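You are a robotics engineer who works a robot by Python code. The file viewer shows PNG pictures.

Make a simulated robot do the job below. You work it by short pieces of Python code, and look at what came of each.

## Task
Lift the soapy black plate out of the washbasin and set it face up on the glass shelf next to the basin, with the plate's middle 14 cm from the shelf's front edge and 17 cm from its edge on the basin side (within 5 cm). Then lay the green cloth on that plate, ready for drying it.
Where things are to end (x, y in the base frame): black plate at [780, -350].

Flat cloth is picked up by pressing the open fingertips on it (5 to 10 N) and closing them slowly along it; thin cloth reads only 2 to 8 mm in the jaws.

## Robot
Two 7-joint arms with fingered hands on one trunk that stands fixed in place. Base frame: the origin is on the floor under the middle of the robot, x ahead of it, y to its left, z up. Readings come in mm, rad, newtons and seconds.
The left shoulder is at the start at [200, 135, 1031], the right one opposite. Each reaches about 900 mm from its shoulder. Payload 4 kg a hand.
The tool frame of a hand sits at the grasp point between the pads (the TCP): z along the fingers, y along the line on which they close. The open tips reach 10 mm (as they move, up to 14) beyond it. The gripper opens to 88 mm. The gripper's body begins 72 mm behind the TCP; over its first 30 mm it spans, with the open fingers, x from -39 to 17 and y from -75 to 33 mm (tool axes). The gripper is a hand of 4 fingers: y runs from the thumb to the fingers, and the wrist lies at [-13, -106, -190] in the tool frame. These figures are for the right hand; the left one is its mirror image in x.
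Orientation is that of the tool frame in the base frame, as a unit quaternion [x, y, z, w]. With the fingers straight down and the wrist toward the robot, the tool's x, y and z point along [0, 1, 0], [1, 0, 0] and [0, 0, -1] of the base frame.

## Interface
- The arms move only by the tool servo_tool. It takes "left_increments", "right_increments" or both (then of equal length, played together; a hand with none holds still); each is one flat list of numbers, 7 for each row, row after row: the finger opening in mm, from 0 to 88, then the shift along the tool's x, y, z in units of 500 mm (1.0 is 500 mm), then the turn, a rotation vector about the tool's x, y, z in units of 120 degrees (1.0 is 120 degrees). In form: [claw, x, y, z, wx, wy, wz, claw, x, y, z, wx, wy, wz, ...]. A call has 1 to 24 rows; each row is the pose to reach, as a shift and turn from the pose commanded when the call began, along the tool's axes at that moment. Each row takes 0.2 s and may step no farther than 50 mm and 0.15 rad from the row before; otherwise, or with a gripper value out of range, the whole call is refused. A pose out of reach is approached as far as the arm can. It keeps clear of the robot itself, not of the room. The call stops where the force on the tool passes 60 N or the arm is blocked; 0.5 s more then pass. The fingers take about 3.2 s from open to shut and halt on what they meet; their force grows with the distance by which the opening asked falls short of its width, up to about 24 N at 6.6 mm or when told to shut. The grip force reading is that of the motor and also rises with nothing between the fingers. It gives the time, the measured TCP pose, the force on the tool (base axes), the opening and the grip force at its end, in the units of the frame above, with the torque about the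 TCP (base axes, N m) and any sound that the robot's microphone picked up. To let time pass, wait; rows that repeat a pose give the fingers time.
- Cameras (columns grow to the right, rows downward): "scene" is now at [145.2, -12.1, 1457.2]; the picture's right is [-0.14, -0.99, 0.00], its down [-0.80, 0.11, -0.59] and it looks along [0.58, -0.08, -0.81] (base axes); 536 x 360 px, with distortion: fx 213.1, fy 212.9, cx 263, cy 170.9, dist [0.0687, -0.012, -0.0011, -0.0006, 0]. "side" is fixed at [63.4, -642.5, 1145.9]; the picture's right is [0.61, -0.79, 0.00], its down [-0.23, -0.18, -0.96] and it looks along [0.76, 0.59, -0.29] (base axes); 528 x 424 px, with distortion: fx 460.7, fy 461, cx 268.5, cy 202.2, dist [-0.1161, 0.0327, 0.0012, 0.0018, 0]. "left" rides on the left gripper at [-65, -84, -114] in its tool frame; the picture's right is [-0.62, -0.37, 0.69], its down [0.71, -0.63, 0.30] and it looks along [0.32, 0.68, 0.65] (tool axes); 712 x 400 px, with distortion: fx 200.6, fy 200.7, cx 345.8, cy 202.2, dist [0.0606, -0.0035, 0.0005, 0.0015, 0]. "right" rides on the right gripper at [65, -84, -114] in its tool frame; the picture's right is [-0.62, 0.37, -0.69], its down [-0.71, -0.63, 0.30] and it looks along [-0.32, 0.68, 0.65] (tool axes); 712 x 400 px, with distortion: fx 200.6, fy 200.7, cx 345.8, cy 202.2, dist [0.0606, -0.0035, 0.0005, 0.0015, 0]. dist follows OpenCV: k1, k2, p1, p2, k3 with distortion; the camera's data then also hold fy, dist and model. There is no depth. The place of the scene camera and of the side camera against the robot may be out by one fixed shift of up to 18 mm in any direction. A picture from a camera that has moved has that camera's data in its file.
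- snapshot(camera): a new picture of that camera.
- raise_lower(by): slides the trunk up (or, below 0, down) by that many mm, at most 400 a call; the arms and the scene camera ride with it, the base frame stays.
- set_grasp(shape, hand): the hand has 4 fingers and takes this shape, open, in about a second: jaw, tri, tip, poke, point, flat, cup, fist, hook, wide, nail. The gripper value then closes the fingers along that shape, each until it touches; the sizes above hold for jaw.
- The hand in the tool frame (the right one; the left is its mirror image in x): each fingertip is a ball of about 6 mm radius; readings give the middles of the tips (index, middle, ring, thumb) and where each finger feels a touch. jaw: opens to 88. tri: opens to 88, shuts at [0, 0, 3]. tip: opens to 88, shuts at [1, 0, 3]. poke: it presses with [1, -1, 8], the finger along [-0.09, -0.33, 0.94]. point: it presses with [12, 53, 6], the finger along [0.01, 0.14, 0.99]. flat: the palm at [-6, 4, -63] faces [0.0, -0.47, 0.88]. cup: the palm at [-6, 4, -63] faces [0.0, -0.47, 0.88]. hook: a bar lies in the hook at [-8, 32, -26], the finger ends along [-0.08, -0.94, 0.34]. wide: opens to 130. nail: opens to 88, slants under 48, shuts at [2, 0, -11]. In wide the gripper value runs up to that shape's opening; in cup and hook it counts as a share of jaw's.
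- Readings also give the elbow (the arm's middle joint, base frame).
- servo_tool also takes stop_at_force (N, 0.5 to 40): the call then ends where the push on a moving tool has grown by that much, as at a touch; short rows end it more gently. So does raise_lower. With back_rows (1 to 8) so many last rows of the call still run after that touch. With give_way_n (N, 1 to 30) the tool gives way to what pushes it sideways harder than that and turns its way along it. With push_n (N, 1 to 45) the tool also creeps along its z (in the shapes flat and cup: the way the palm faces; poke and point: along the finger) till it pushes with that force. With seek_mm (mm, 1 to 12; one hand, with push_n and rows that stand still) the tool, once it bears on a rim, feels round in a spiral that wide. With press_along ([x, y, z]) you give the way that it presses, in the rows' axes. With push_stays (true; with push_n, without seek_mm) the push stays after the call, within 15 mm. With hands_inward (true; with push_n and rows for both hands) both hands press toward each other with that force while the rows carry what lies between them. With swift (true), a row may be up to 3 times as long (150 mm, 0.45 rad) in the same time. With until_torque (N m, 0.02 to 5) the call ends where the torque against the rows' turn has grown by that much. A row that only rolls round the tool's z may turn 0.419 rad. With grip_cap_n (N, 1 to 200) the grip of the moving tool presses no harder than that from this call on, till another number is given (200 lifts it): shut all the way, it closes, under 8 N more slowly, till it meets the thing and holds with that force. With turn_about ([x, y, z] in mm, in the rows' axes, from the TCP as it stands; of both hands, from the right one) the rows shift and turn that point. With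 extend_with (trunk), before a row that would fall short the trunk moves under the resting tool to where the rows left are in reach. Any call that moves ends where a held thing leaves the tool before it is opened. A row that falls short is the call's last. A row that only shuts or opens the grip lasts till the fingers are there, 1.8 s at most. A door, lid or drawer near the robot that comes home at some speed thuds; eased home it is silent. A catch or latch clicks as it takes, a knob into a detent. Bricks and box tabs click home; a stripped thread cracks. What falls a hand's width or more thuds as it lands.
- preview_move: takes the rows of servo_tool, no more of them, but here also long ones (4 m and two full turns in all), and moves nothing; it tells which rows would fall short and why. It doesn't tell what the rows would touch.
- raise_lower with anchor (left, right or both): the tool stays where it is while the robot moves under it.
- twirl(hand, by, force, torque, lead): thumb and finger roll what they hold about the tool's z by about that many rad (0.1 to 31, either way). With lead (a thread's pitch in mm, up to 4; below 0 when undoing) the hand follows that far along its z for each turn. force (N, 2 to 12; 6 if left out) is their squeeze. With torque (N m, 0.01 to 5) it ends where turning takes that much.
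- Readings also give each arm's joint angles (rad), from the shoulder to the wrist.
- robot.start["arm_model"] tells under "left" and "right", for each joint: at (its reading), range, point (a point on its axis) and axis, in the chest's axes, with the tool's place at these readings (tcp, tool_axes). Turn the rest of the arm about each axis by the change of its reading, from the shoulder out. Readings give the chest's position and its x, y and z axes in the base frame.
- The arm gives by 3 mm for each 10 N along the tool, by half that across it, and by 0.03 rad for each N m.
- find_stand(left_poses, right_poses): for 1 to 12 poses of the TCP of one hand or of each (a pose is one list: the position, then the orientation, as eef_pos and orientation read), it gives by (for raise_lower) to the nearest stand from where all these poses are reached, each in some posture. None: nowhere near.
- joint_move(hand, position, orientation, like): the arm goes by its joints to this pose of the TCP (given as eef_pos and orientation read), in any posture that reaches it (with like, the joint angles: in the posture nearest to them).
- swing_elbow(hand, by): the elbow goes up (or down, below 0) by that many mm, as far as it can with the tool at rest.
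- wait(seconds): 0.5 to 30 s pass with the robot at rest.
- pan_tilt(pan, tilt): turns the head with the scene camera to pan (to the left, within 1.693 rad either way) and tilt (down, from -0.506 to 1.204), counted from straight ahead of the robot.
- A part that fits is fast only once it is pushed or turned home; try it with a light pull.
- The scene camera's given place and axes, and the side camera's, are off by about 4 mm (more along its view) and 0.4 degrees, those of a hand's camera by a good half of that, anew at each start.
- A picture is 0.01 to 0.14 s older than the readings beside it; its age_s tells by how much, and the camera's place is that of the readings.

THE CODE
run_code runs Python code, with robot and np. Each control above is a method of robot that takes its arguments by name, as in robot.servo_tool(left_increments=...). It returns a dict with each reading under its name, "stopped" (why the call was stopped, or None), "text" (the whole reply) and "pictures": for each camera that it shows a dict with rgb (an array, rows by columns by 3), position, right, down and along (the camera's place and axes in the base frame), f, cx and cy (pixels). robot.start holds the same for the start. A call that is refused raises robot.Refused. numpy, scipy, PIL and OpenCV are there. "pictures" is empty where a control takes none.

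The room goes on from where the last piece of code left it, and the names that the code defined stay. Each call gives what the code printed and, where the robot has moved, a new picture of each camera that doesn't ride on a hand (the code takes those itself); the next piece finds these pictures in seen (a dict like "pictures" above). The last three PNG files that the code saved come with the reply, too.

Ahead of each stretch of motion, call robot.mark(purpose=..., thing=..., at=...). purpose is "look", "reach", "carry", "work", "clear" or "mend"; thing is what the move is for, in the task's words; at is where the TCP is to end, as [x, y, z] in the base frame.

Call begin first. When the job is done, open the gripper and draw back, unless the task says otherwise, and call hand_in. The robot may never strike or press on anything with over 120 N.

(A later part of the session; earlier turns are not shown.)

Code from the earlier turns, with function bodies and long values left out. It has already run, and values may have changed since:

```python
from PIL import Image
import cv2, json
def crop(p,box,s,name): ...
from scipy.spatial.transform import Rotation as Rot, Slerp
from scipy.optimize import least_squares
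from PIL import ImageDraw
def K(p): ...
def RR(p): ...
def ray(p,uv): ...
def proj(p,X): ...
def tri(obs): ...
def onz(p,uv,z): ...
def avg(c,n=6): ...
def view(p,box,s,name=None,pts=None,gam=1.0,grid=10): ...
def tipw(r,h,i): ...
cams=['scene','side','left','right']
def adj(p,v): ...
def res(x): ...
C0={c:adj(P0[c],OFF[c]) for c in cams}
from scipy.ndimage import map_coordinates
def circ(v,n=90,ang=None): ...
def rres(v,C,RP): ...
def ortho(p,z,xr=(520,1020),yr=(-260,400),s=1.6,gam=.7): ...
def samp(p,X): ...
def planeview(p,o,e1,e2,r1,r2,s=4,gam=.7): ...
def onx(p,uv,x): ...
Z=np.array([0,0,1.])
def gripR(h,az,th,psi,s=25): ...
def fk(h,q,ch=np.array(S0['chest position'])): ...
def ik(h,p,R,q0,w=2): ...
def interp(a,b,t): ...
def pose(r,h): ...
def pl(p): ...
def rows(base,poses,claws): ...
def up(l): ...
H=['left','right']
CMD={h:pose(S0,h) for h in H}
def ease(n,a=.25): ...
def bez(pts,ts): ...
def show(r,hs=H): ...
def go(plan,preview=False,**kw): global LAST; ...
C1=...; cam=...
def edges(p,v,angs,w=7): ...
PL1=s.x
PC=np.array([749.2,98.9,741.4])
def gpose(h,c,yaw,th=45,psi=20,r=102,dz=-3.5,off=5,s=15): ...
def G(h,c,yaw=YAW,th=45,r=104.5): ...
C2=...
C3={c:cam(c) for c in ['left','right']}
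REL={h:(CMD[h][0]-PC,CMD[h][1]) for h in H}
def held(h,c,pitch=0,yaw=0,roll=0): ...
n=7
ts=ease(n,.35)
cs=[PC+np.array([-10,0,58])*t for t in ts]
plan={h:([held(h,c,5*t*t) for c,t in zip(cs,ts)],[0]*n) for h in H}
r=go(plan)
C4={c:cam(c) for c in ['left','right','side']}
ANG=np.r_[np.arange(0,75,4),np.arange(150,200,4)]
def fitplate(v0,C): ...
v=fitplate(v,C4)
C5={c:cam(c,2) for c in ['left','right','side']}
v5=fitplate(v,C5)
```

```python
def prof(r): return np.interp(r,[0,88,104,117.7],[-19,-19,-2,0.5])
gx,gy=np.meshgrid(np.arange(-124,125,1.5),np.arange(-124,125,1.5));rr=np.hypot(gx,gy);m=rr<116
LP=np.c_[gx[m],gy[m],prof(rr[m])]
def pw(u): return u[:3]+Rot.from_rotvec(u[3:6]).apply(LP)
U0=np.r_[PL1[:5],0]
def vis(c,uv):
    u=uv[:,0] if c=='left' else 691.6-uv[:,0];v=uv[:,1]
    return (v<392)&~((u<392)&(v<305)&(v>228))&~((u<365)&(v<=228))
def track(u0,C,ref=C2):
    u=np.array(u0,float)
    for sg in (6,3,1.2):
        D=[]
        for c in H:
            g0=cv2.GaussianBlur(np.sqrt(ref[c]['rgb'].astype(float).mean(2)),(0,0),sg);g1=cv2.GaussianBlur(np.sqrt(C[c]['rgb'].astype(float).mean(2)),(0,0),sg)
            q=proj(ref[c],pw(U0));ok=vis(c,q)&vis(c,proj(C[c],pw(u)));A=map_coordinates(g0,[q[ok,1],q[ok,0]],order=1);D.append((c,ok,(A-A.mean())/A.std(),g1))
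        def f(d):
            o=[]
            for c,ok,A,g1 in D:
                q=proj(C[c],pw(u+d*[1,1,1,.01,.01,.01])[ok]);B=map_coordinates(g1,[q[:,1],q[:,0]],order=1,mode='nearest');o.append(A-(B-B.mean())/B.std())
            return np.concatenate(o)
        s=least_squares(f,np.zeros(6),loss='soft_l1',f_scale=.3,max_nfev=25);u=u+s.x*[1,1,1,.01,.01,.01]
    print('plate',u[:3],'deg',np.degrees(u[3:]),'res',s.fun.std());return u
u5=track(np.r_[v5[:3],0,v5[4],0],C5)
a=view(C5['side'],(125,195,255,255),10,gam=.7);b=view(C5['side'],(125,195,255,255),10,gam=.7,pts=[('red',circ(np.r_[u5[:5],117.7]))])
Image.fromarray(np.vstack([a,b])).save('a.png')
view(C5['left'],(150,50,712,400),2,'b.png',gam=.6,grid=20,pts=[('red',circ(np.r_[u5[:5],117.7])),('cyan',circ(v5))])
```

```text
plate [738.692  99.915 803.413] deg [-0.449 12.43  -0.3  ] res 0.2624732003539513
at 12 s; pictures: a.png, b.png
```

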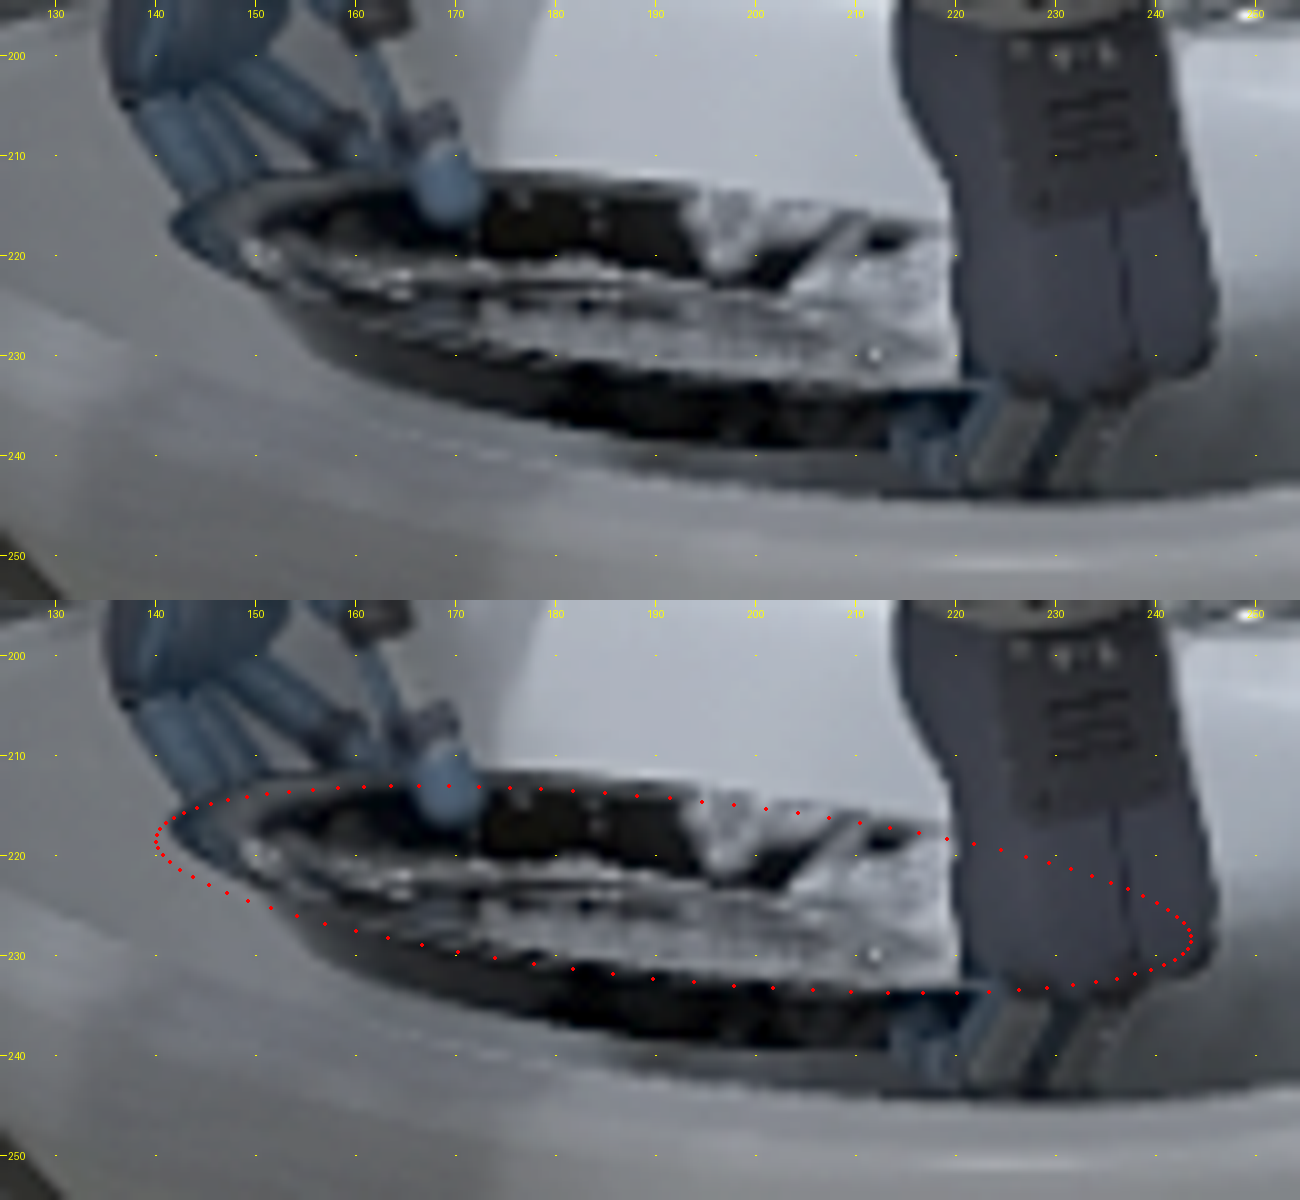

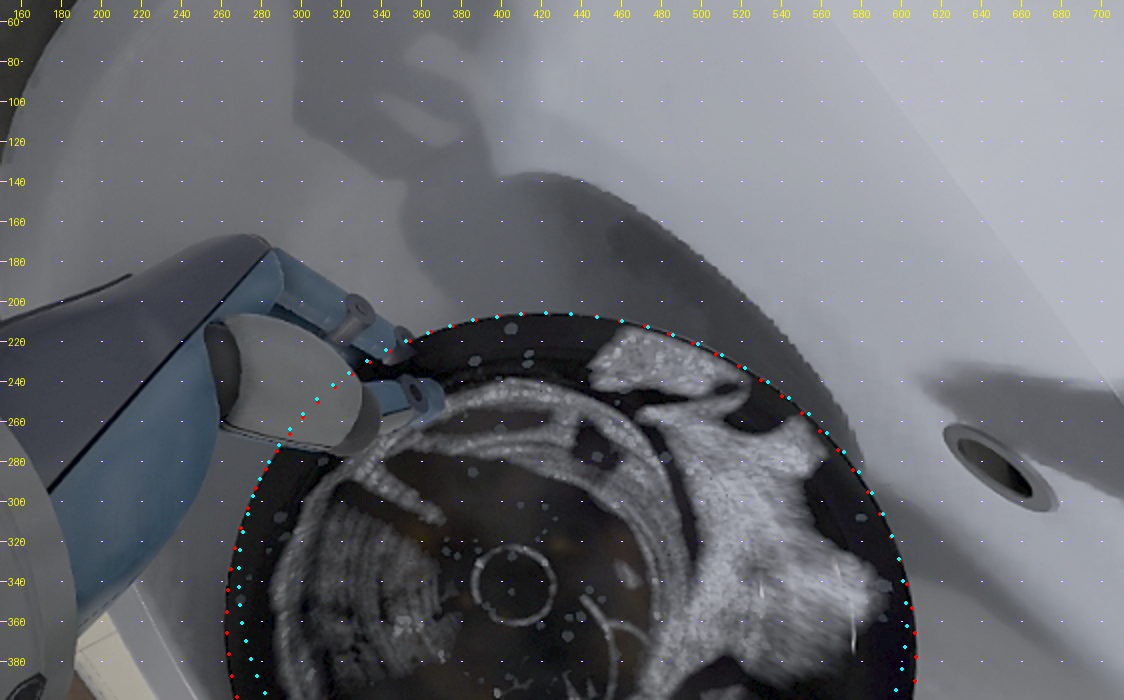

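```python
from scipy.interpolate import PchipInterpolator
def spline(W,ts):
    W=np.array(W,float);s=np.r_[0,np.cumsum(np.linalg.norm(np.diff(W[:,:3],axis=0),axis=1))];return PchipInterpolator(s/s[-1],W)(ts)
W=[list(cs[-1])+[5],[722,98,830,5],[692,85,864,4],[680,25,898,2],[695,-100,905,-2],[735,-250,900,-5],[768,-338,880,-6],[777,-354,845,-6],[778,-355,812,-6]]
n=24;Q=spline(W,ease(n,.22))
plan={h:([held(h,q[:3],q[3]) for q in Q],[0]*n) for h in H}
for h in H:
    print(h,Rot.from_rotvec(u5[3:]).inv().apply([tipw(LAST,h,i)-u5[:3] for i in range(4)]).round(1).tolist())
print('tap clearance',min(np.linalg.norm(circ(np.r_[q[:3]+[0,0,4],0,np.radians(q[3]+7),118])-t,axis=1).min() for q in Q for t in ([825,98,860],[815,98,885])))
if go(plan,True):
    robot.mark(purpose='carry',thing='black plate',at=list(map(float,plan['right'][0][-1][0])))
    r=go(plan)
    C6={c:cam(c,3) for c in cams}
    u6=track(np.r_[Q[-1,:3]+[0,0,4],0,np.radians(1.5),0],C6)
    pts=[('red',circ(np.r_[u6[:5],117.7]))]
    view(C6['left'],(0,0,712,400),2,'a.png',gam=.6,grid=20,pts=pts)
    view(C6['right'],(0,0,712,400),2,'b.png',gam=.6,grid=20,pts=pts)
    view(C6['side'],(240,160,500,360),6,'c.png',gam=.7,pts=pts)
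```

```text
left [[17.3, 103.9, -9.0], [1.6, 102.1, -12.1], [-10.5, 100.9, -13.2], [11.6, 95.8, -1.5]]
right [[2.7, -105.9, -9.1], [-7.3, -103.1, -10.5], [-21.3, -99.0, -13.0], [0.3, -98.0, -1.5]]
tap clearance 22.71332104143081
every row is in reach
left fingertips at the last pose, as now bent (base frame): [[796.0, -251.0, 808.0], [780.0, -253.0, 805.0], [768.0, -254.0, 804.0], [790.0, -259.0, 815.0]]
right fingertips at the last pose, as now bent (base frame): [[780.0, -459.0, 807.0], [769.0, -457.0, 805.0], [756.0, -453.0, 803.0], [778.0, -452.0, 814.0]]
t 16.9 stopped None chest [201.9, -2.0, 1030.4]
left eef_pos=[788.5, -251.8, 810.4] ft_force=[-0.6, 1.0, -0.4] moment=[-0.12, -0.03, -0.12] finger_gap=0.2 grip_force=13.7 fingertips=[[-1.6, 3.3, 3.6], [8.9, 4.6, 1.8], [21.9, 4.0, -0.8], [0.8, -8.1, 2.0]] joint angles=[-0.897, 1.182, -0.686, 1.119, 0.84, 0.806, 1.946] elbow=[435.3, -120.4, 1141.9]
right eef_pos=[777.1, -460.0, 808.8] ft_force=[-0.1, -0.7, -0.8] moment=[0.13, -0.01, 0.05] finger_gap=0.1 grip_force=14.0 fingertips=[[4.4, 2.8, 3.9], [-8.1, 3.6, 3.0], [-23.2, 3.0, 0.2], [-0.2, -8.3, 1.8]] joint angles=[0.869, 1.152, 0.501, 1.075, -0.286, 0.845, 1.422] elbow=[435.2, -385.3, 1149.5]
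left_touch [[-2.6, 4.6, -12.1], [7.9, 0.5, 1.2], [22.5, -1.7, 0.4], [0.1, -4.1, 2.1]]
right_touch [[6.6, 3.9, -12.0], [-8.9, -0.6, 2.2], [-23.0, -0.9, 0.7], [1.2, -4.9, 2.4]]
left joints allow a turn about the tool's z of [6.283, -1.396]
right joints allow a turn about the tool's z of [0.524, -2.443]
plate [ 778.284 -354.598  817.295] deg [0.673 3.982 0.637] res 0.2562092279642041
at 17 s; pictures: scene, side, a.png, b.png, c.png
```

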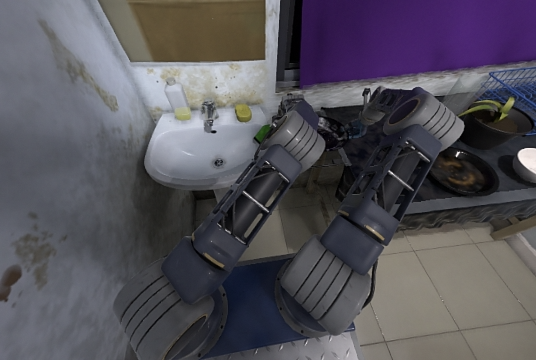

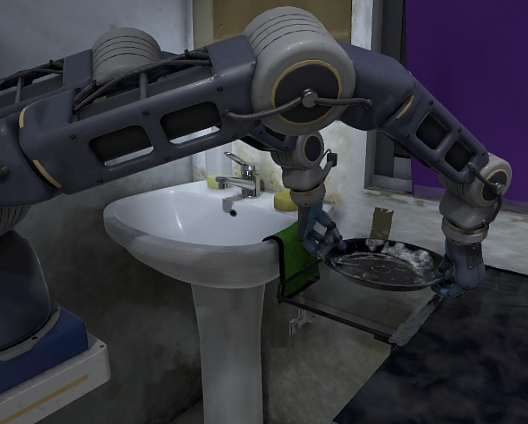

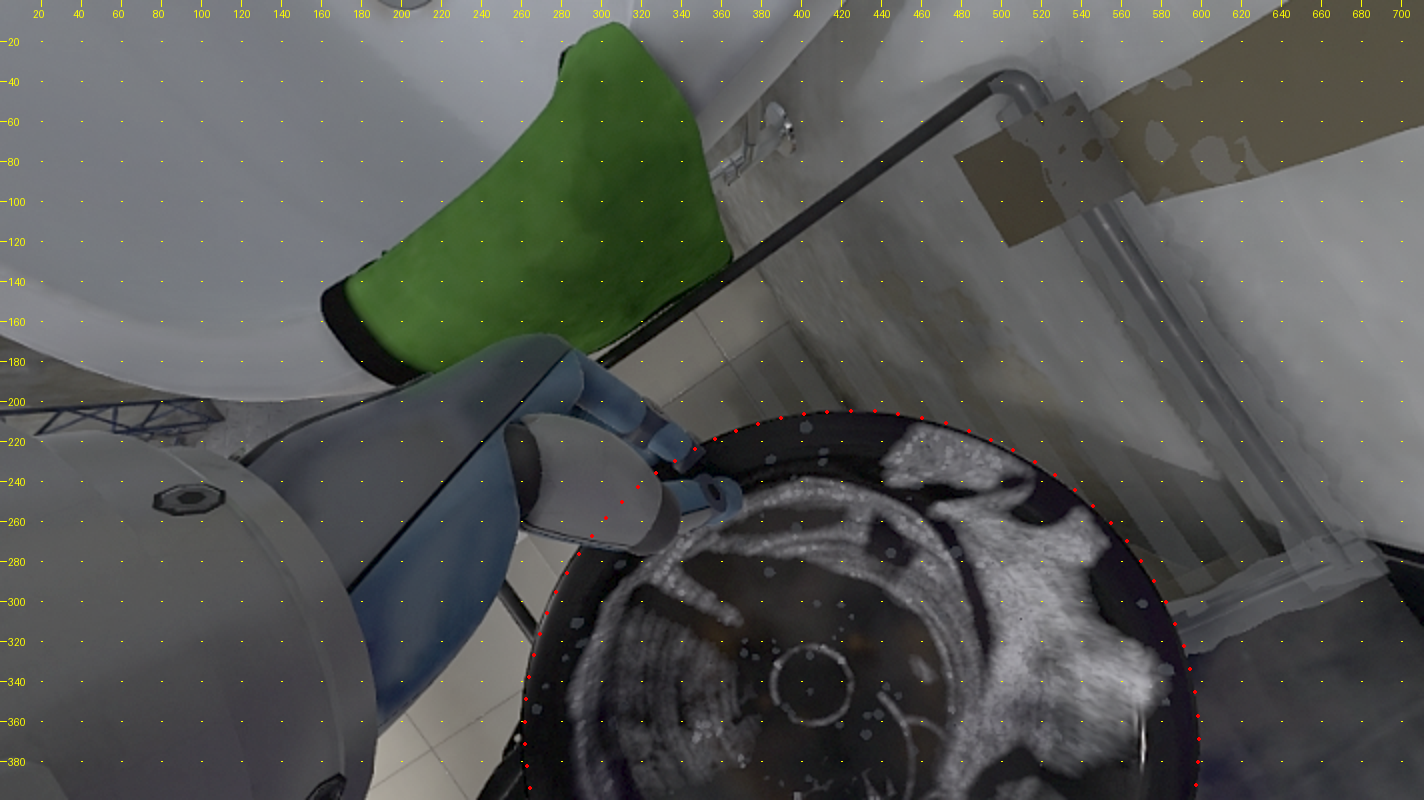

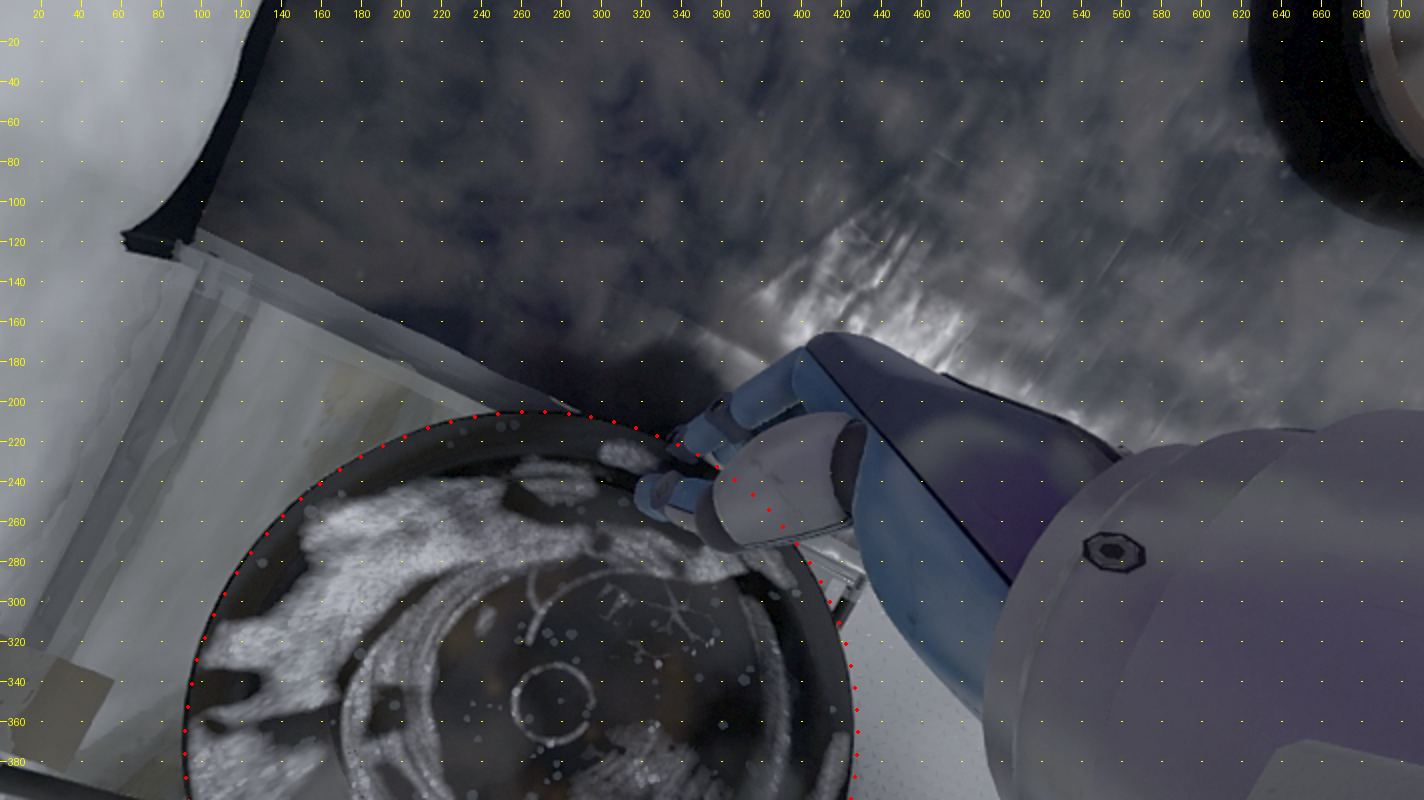

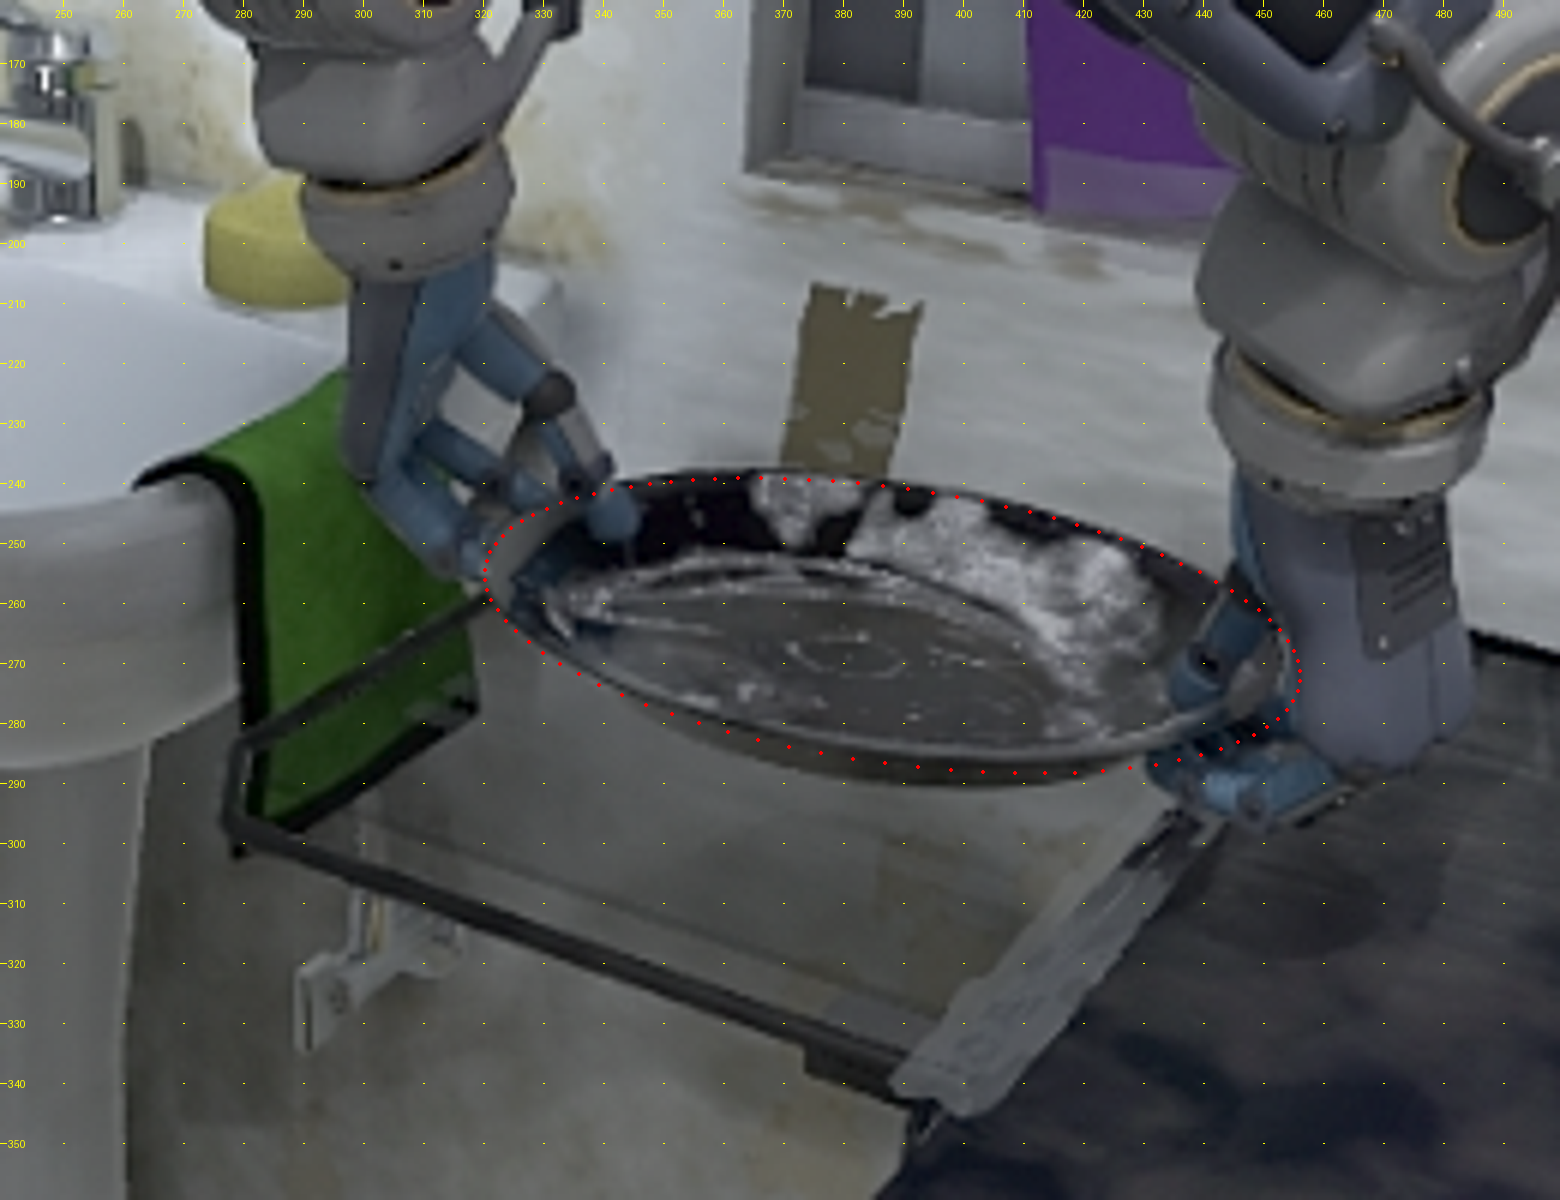

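```python
print(tri([(C6['left'],(476.3,77)),(C6['right'],(31.5,384)),(C0['scene'],(276.3,119.8))]))
print(tri([(C6['left'],(503.5,122.5)),(C6['right'],(56,339)),(C0['scene'],(286,119))]))
print('tape rear right',tri([(C6['left'],(692,285)),(C6['right'],(98,113.5)),(C0['side'],(469,264))]))
print('table corner',tri([(C6['left'],(683,269)),(C6['right'],(60,117)),(C0['side'],(464,255))]))
for z in (752,758):
    print(z,'frame edge',[onz(C6['left'],q,z).round() for q in [(400,110),(320,170)]],'tape',[onz(C6['right'],q,z).round() for q in [(220,203),(280,203)]])
print('cloth out far',tri([(C6['left'],(366,128)),(C0['side'],(319,278))]))
for h in H:
    print(h,Rot.from_rotvec(u6[3:]).inv().apply([tipw(LAST,h,i)-u6[:3] for i in range(4)]).round(1).tolist())
a=ortho(C6['left'],829,(680,900),(-230,-40),4);b=ortho(C1['right'],829,(680,900),(-230,-40),4);Image.fromarray(np.hstack([a,b])).save('a.png')
```

```text
(array([ 953.3, -200.7,  753.7]), [array([2.2, 0. ]), array([0.8, 0.6]), array([-0.2,  0.1])])
(array([ 952.3, -248.7,  754.4]), [array([2.2, 0.6]), array([2., 0.]), array([-0.3,  0. ])])
tape rear right (array([ 996.7, -449.5,  756.7]), [array([-0.5, -0.4]), array([0.5, 3.5]), array([ 1.5, -0. ])])
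table corner (array([1001.8, -434.8,  766. ]), [array([25.1,  3.4]), array([9.4, 9.4]), array([0.6, 2.4])])
752 frame edge [array([ 885., -183.,  752.]), array([ 788., -185.,  752.])] tape [array([ 886., -425.,  752.]), array([ 836., -451.,  752.])]
758 frame edge [array([ 883., -184.,  758.]), array([ 789., -186.,  758.])] tape [array([ 884., -427.,  758.]), array([ 835., -452.,  758.])]
cloth out far (array([ 858.2, -168. ,  697.7]), [array([-0., -0.]), array([0., 0.])])
left [[14.7, 102.8, -11.6], [4.3, 102.2, -14.2], [-8.7, 100.3, -15.6], [11.6, 95.5, -2.9]]
right [[3.7, -106.6, -10.7], [-7.9, -103.1, -14.0], [-22.6, -98.9, -15.8], [-0.6, -98.6, -2.5]]
at 17 s; pictures: a.png
```

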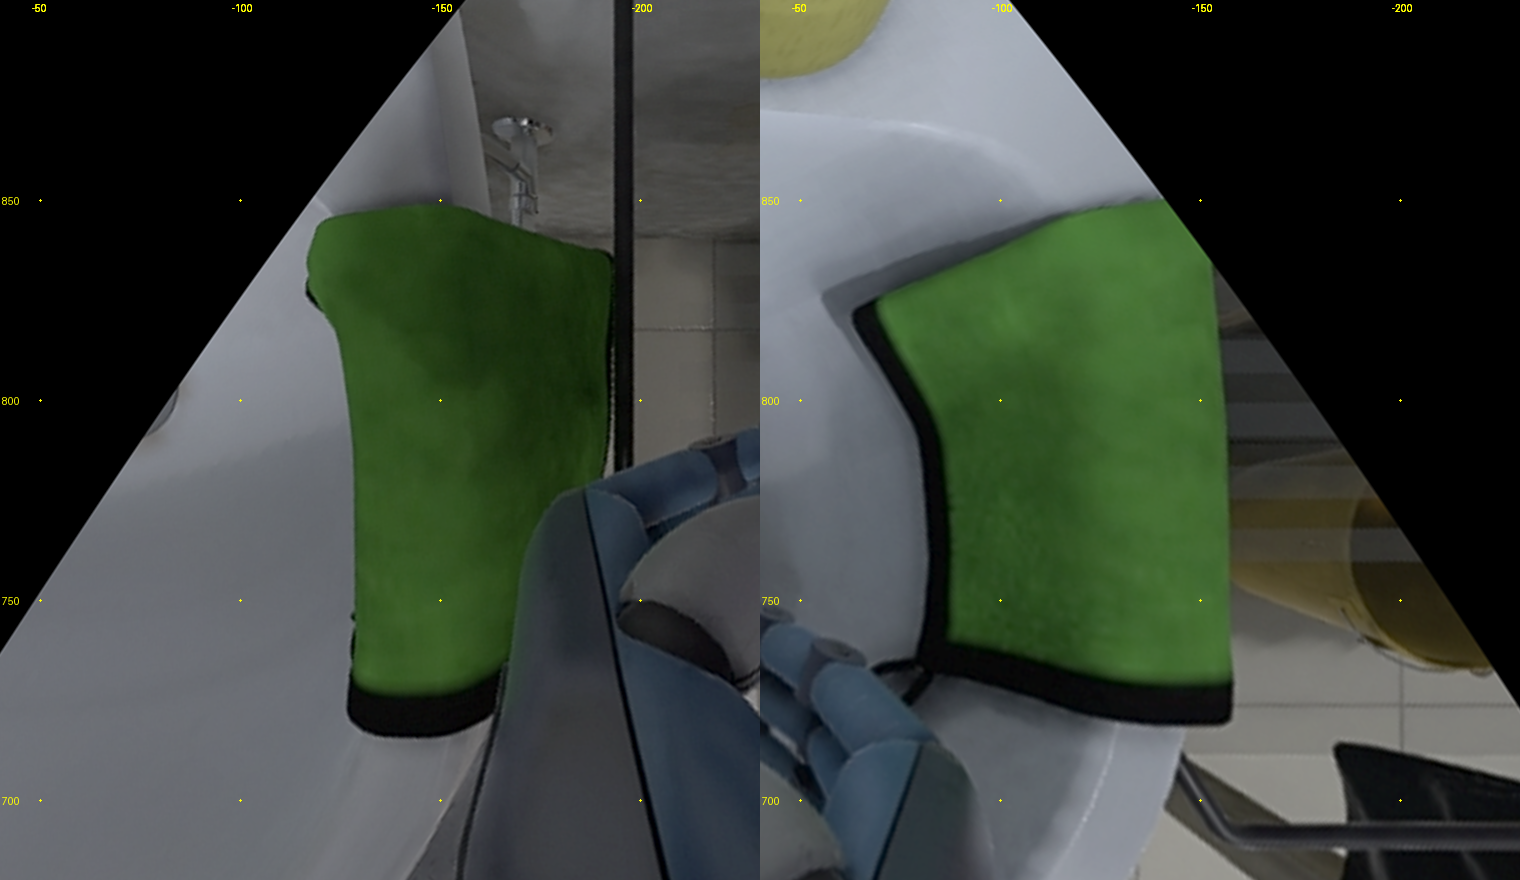

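```python
dzs=np.r_[np.arange(5,31,5),33,35,36.5,38,39.2,40.4,41.6,42.8,44,45.2]
Q=[np.r_[778+1*min(d/30,1),-355+2*min(d/30,1),812-d,-6-2*min(d/30,1)] for d in dzs]
plan={h:([held(h,q[:3],q[3],roll=-.4) for q in Q],[0]*len(Q)) for h in H}
if go(plan,True):
    robot.mark(purpose='carry',thing='black plate',at=list(map(float,plan['right'][0][-5][0])))
    r=go(plan,stop_at_force=3)
    C7={c:cam(c,3) for c in cams}
    zc=np.mean([r[h+'_eef_pos'][2] for h in H])+7.5
    u7=track(np.r_[779,-353,zc,0,np.radians(1),0],C7)
    pts=[('red',circ(np.r_[u7[:5],117.7]))]
    view(C7['left'],(0,0,712,400),2,'a.png',gam=.6,grid=20,pts=pts)
    view(C7['side'],(240,180,500,380),6,'c.png',gam=.7,pts=pts)
    for h in H: print(h,np.array([tipw(LAST,h,i) for i in range(4)]).round(1).tolist())
```

```text
every row is in reach
left fingertips at the last pose, as now bent (base frame): [[792.0, -249.0, 761.0], [783.0, -250.0, 759.0], [769.0, -252.0, 758.0], [790.0, -257.0, 770.0]]
right fingertips at the last pose, as now bent (base frame): [[783.0, -458.0, 762.0], [771.0, -455.0, 758.0], [757.0, -451.0, 758.0], [780.0, -451.0, 770.0]]
t 20.1 stopped stopped in row 13 (left hand): the force on the tool changed by as much as was asked; the commanded pose now lies on the row's line, as far along as the tool got chest [201.8, -2.0, 1030.4]
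left eef_pos=[791.8, -249.4, 770.6] ft_force=[-0.9, -1.2, 2.3] moment=[-0.14, 0.01, -0.07] finger_gap=0.2 grip_force=14.3 fingertips=[[-4.8, 2.1, 3.5], [8.9, 4.6, 1.8], [21.9, 4.0, -0.8], [1.0, -8.1, 3.3]] joint angles=[-0.888, 1.236, -0.648, 1.136, 0.867, 0.702, 1.915] elbow=[437.4, -124.8, 1121.3]
right eef_pos=[777.9, -458.6, 771.3] ft_force=[0.2, 1.2, -0.8] moment=[0.15, -0.01, 0.06] finger_gap=0.1 grip_force=13.7 fingertips=[[4.6, 2.0, 3.3], [-8.2, 2.4, 3.0], [-23.2, 3.0, 0.2], [-0.2, -8.3, 1.8]] joint angles=[0.873, 1.21, 0.489, 1.098, -0.283, 0.74, 1.401] elbow=[439.7, -393.9, 1129.5]
left_touch [[-6.4, 3.2, -13.1], [9.6, -0.7, 2.0], None, [-1.2, -4.7, 3.0]]
right_touch [[6.4, 3.9, -11.4], [-9.4, -0.3, 3.2], [-23.3, -2.4, 0.4], [1.3, -4.6, 1.5]]
left joints allow a turn about the tool's z of [6.283, -1.571]
right joints allow a turn about the tool's z of [0.524, -2.269]
stopped in row 13 (left hand) the force on the tool changed by as much as was asked; the commanded pose now lies on the row's line, as far along as the tool got
plate [ 779.386 -353.581  776.962] deg [ 0.405  1.091 -0.123] res 0.26051193726772653
left [[797.5, -249.1, 767.9], [784.0, -249.8, 764.0], [771.0, -251.8, 763.1], [792.1, -257.5, 774.1]]
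right [[783.3, -459.5, 768.8], [771.5, -455.4, 765.8], [756.7, -452.2, 763.7], [779.2, -451.7, 776.1]]
at 20 s; pictures: scene, side, a.png, c.png
```

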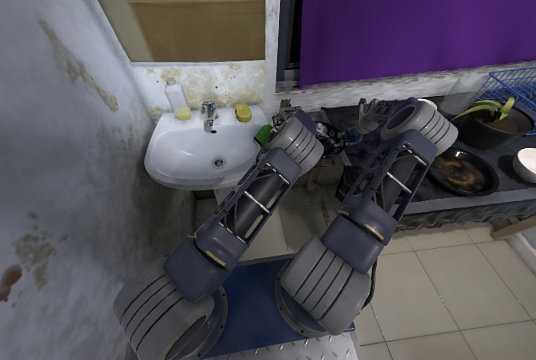

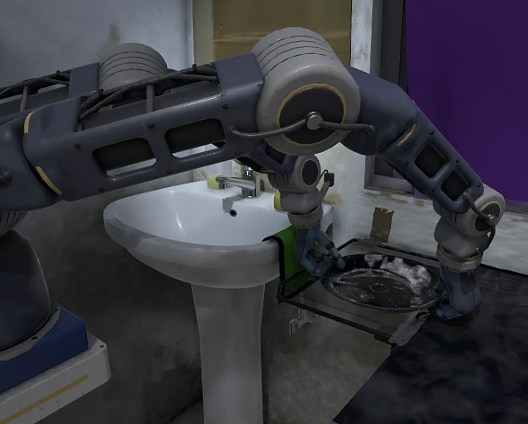

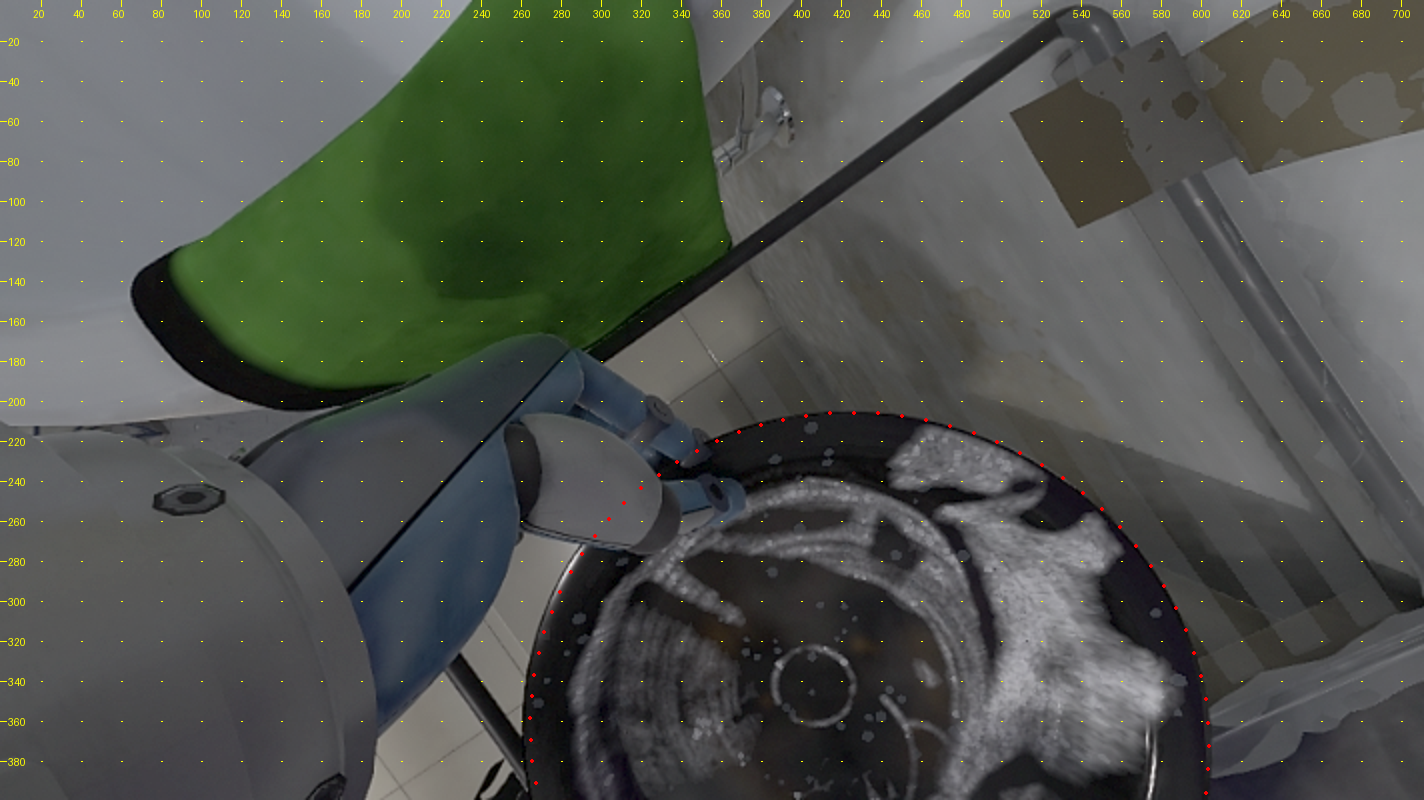

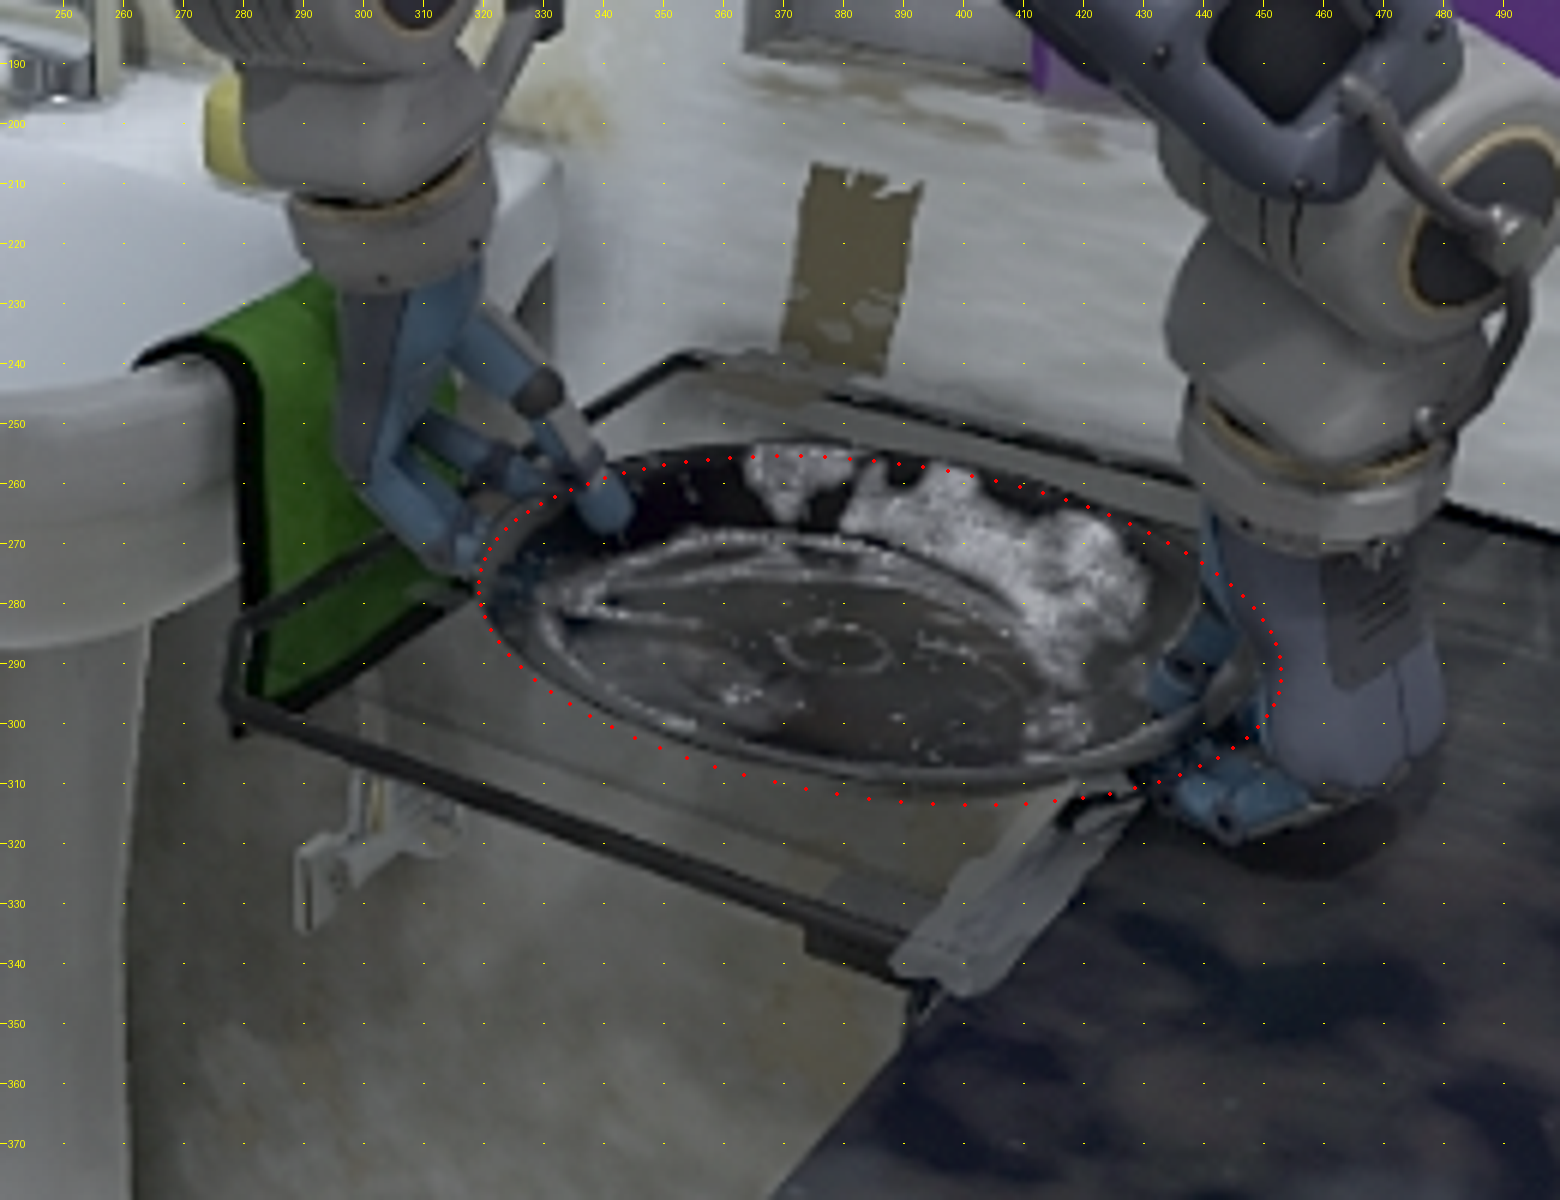

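```python
def gmask(p):
    a=p['rgb'].astype(float);return (a[...,1]>1.25*a[...,0]+2)&(a[...,1]>1.4*a[...,2]+2)
ys=np.arange(-80,-200,-.25);zs=np.arange(860,750,-.25);YY,ZZ=np.meshgrid(ys,zs);ims=[]
for x in (750,780,810):
    X=np.c_[np.full(YY.size,x),YY.ravel(),ZZ.ravel()];acc=np.zeros(YY.size)
    V=[C1['right'],C6['left'],C7['left'],C0['right'],C0['side'],C0['scene']]
    for p,w in zip(V,[2,2,2,1,1,1]):
        q=proj(p,X);acc+=w*map_coordinates(gmask(p).astype(float),[q[:,1],q[:,0]],order=1,cval=1)
    im=Image.fromarray((255*(acc.reshape(YY.shape)/9)**2).astype(np.uint8)).convert('RGB');d=ImageDraw.Draw(im)
    for y in range(-190,-80,10):
        d.text(((-80-y)*4-12,0),str(y),fill='red')
        for z in range(760,860,10):
            d.ellipse([(-80-y)*4-1,(860-z)*4-1,(-80-y)*4+1,(860-z)*4+1],fill='red');d.text((0,(860-z)*4-5),str(z),fill='red')
    ims.append(np.array(im))
Image.fromarray(np.hstack(ims)).save('a.png')
Image.fromarray(np.hstack([planeview(p,np.array([720.,0,0]),np.array([0,-1.,0]),np.array([0,0,-1.]),(80,200),(-860,-680),4) for p in [C0['side'],C0['right'],C0['scene']]])).save('b.png')
```

```text
at 20 s; pictures: a.png, b.png
```

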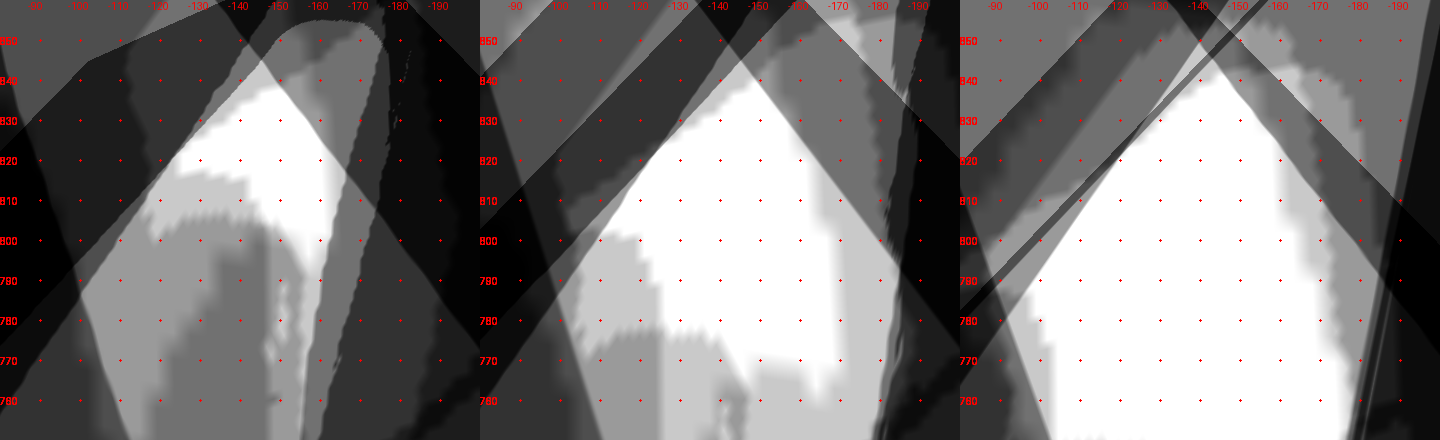

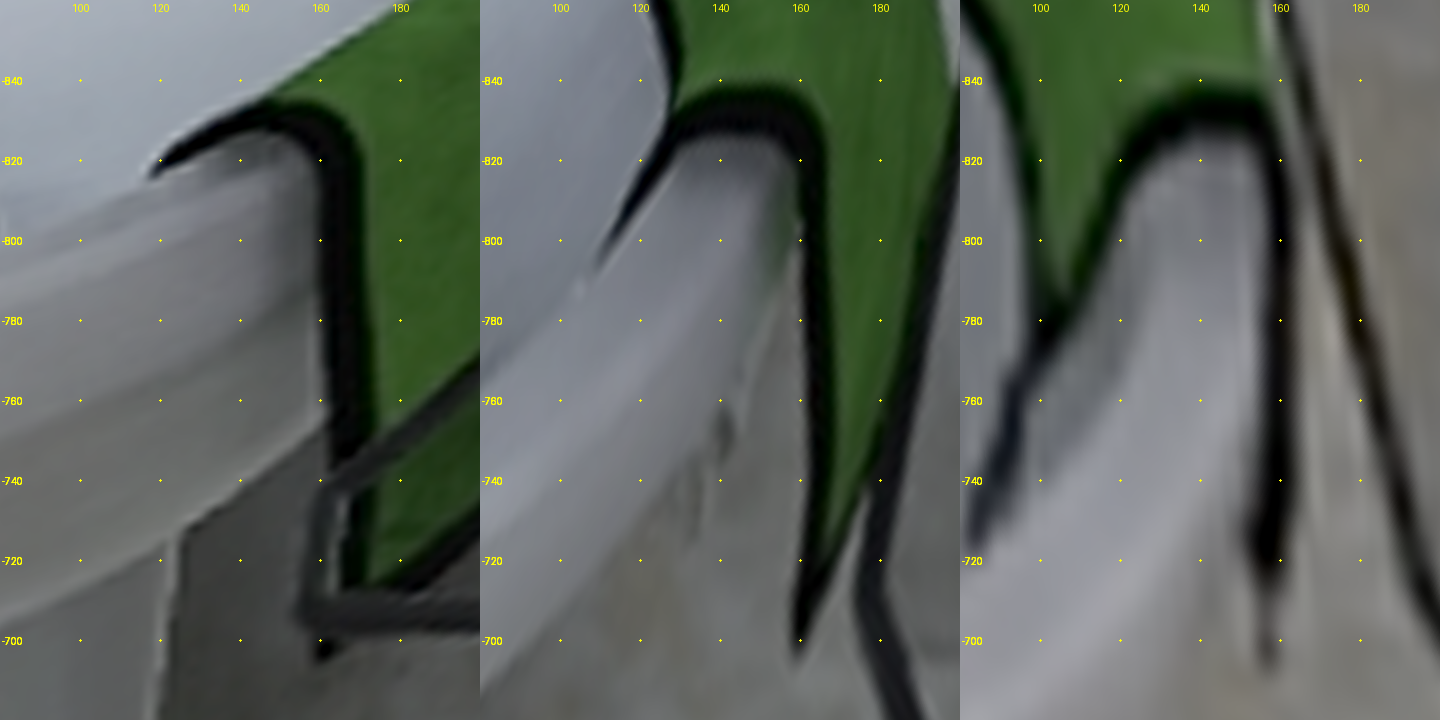

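```python
plan={}
seq=[(12,0,0,0),(12,4,1.5,0),(12,9,3,1),(16,14,4.5,2.5),(20,19,6,4),(25,24,7.5,6),(30,29,9,7.5),(35,34,10,8.5),(40,39,11,9),(44,43,12,9)]
for h in H:
    p0,R0=CMD[h];o=np.r_[p0[:2]-u7[:2],0];o/=np.linalg.norm(o);sx=1 if h=='left' else -1
    tip=lambda g:np.array([23*sx,4+g/2+2*min(g/6,1),0.])
    T0=p0+R0.apply(tip(0));ps=[];cl=[]
    for c,g,d,ex in seq:
        R=Rot.from_rotvec(np.cross(o,Z)*np.radians(d))*R0
        T=T0+o*((tip(g)[1]-4)*.75+ex+ (2 if g>20 else 0))+Z*min(g/12,1)*1.5
        ps.append((T-R.apply(tip(g)),R));cl.append(c)
    pe,Re=ps[-1]
    for dz in (8,20,36,52): ps.append((pe+Z*dz,Re));cl.append(46)
    plan[h]=(ps,cl)
    for (p,R),(c,g,d,ex) in list(zip(ps,seq))[::3]:
        T=p+R.apply(tip(g));print(h,p.round(),'tip r,z',np.linalg.norm((T-u7[:3])[:2]).round(),T[2].round(),'knuckle',(p+R.apply([-15*sx,33,-65])).round(),'z',R.apply([0,0,1]).round(2))
if go(plan,True):
    robot.mark(purpose='clear',thing='black plate',at=list(map(float,plan['right'][0][-1][0])))
    r=go(plan)
    C8={c:cam(c,3) for c in cams}
    u8=track(u7,C8)
    pts=[('red',circ(np.r_[u8[:5],117.7]))]
    view(C8['left'],(0,0,712,400),2,'a.png',gam=.6,grid=20,pts=pts)
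    view(C8['side'],(240,160,500,360),6,'c.png',gam=.7,pts=pts)
```

```text
left [ 792. -249.  771.] tip r,z 101.0 762.0 knuckle [ 783. -179.  792.] z [ 0.35 -0.68 -0.65]
left [ 793. -248.  779.] tip r,z 110.0 764.0 knuckle [ 784. -179.  805.] z [ 0.36 -0.63 -0.69]
left [ 794. -242.  783.] tip r,z 123.0 764.0 knuckle [ 785. -176.  815.] z [ 0.36 -0.57 -0.74]
left [ 795. -242.  786.] tip r,z 129.0 764.0 knuckle [ 785. -177.  822.] z [ 0.37 -0.53 -0.76]
right [ 778. -459.  771.] tip r,z 102.0 763.0 knuckle [ 762. -528.  793.] z [ 0.42  0.64 -0.65]
right [ 779. -461.  779.] tip r,z 111.0 765.0 knuckle [ 762. -528.  806.] z [ 0.42  0.59 -0.69]
right [ 779. -466.  784.] tip r,z 124.0 765.0 knuckle [ 763. -531.  816.] z [ 0.41  0.53 -0.74]
right [ 780. -466.  787.] tip r,z 130.0 765.0 knuckle [ 763. -530.  822.] z [ 0.41  0.49 -0.77]
every row is in reach
left fingertips at the last pose, as now bent (base frame): [[800.0, -241.0, 837.0], [786.0, -241.0, 833.0], [773.0, -243.0, 831.0], [794.0, -250.0, 842.0]]
right fingertips at the last pose, as now bent (base frame): [[784.0, -466.0, 836.0], [772.0, -463.0, 832.0], [758.0, -460.0, 830.0], [781.0, -457.0, 842.0]]
t 24.8 stopped None chest [201.9, -2.0, 1030.4]
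left eef_pos=[794.1, -242.9, 838.9] ft_force=[0.3, 0.2, 0.5] moment=[0.03, -0.01, 0.02] finger_gap=45.0 grip_force=0.1 fingertips=[[-4.8, 28.9, 3.8], [9.7, 29.6, 2.7], [22.6, 29.4, -0.1], [0.7, -29.1, 2.0]] joint angles=[-0.976, 1.208, -0.836, 1.044, 0.679, 0.923, 2.082] elbow=[417.4, -134.9, 1133.2]
right eef_pos=[778.8, -465.2, 840.0] ft_force=[-0.9, -0.2, -0.5] moment=[-0.01, 0.02, 0.01] finger_gap=45.0 grip_force=0.0 fingertips=[[4.7, 28.1, 3.0], [-8.7, 28.9, 3.7], [-23.5, 30.2, -0.1], [-1.3, -28.7, 2.2]] joint angles=[0.778, 1.0, 0.349, 1.237, -0.337, 0.66, 1.508] elbow=[437.1, -350.2, 1196.2]
left joints allow a turn about the tool's z of [0.349, -1.222]
right joints allow a turn about the tool's z of [0.698, -2.618]
plate [ 780.902 -353.305  774.801] deg [-0.203 -0.131  0.366] res 0.4392848424696472
at 25 s; pictures: scene, side, a.png, c.png
```

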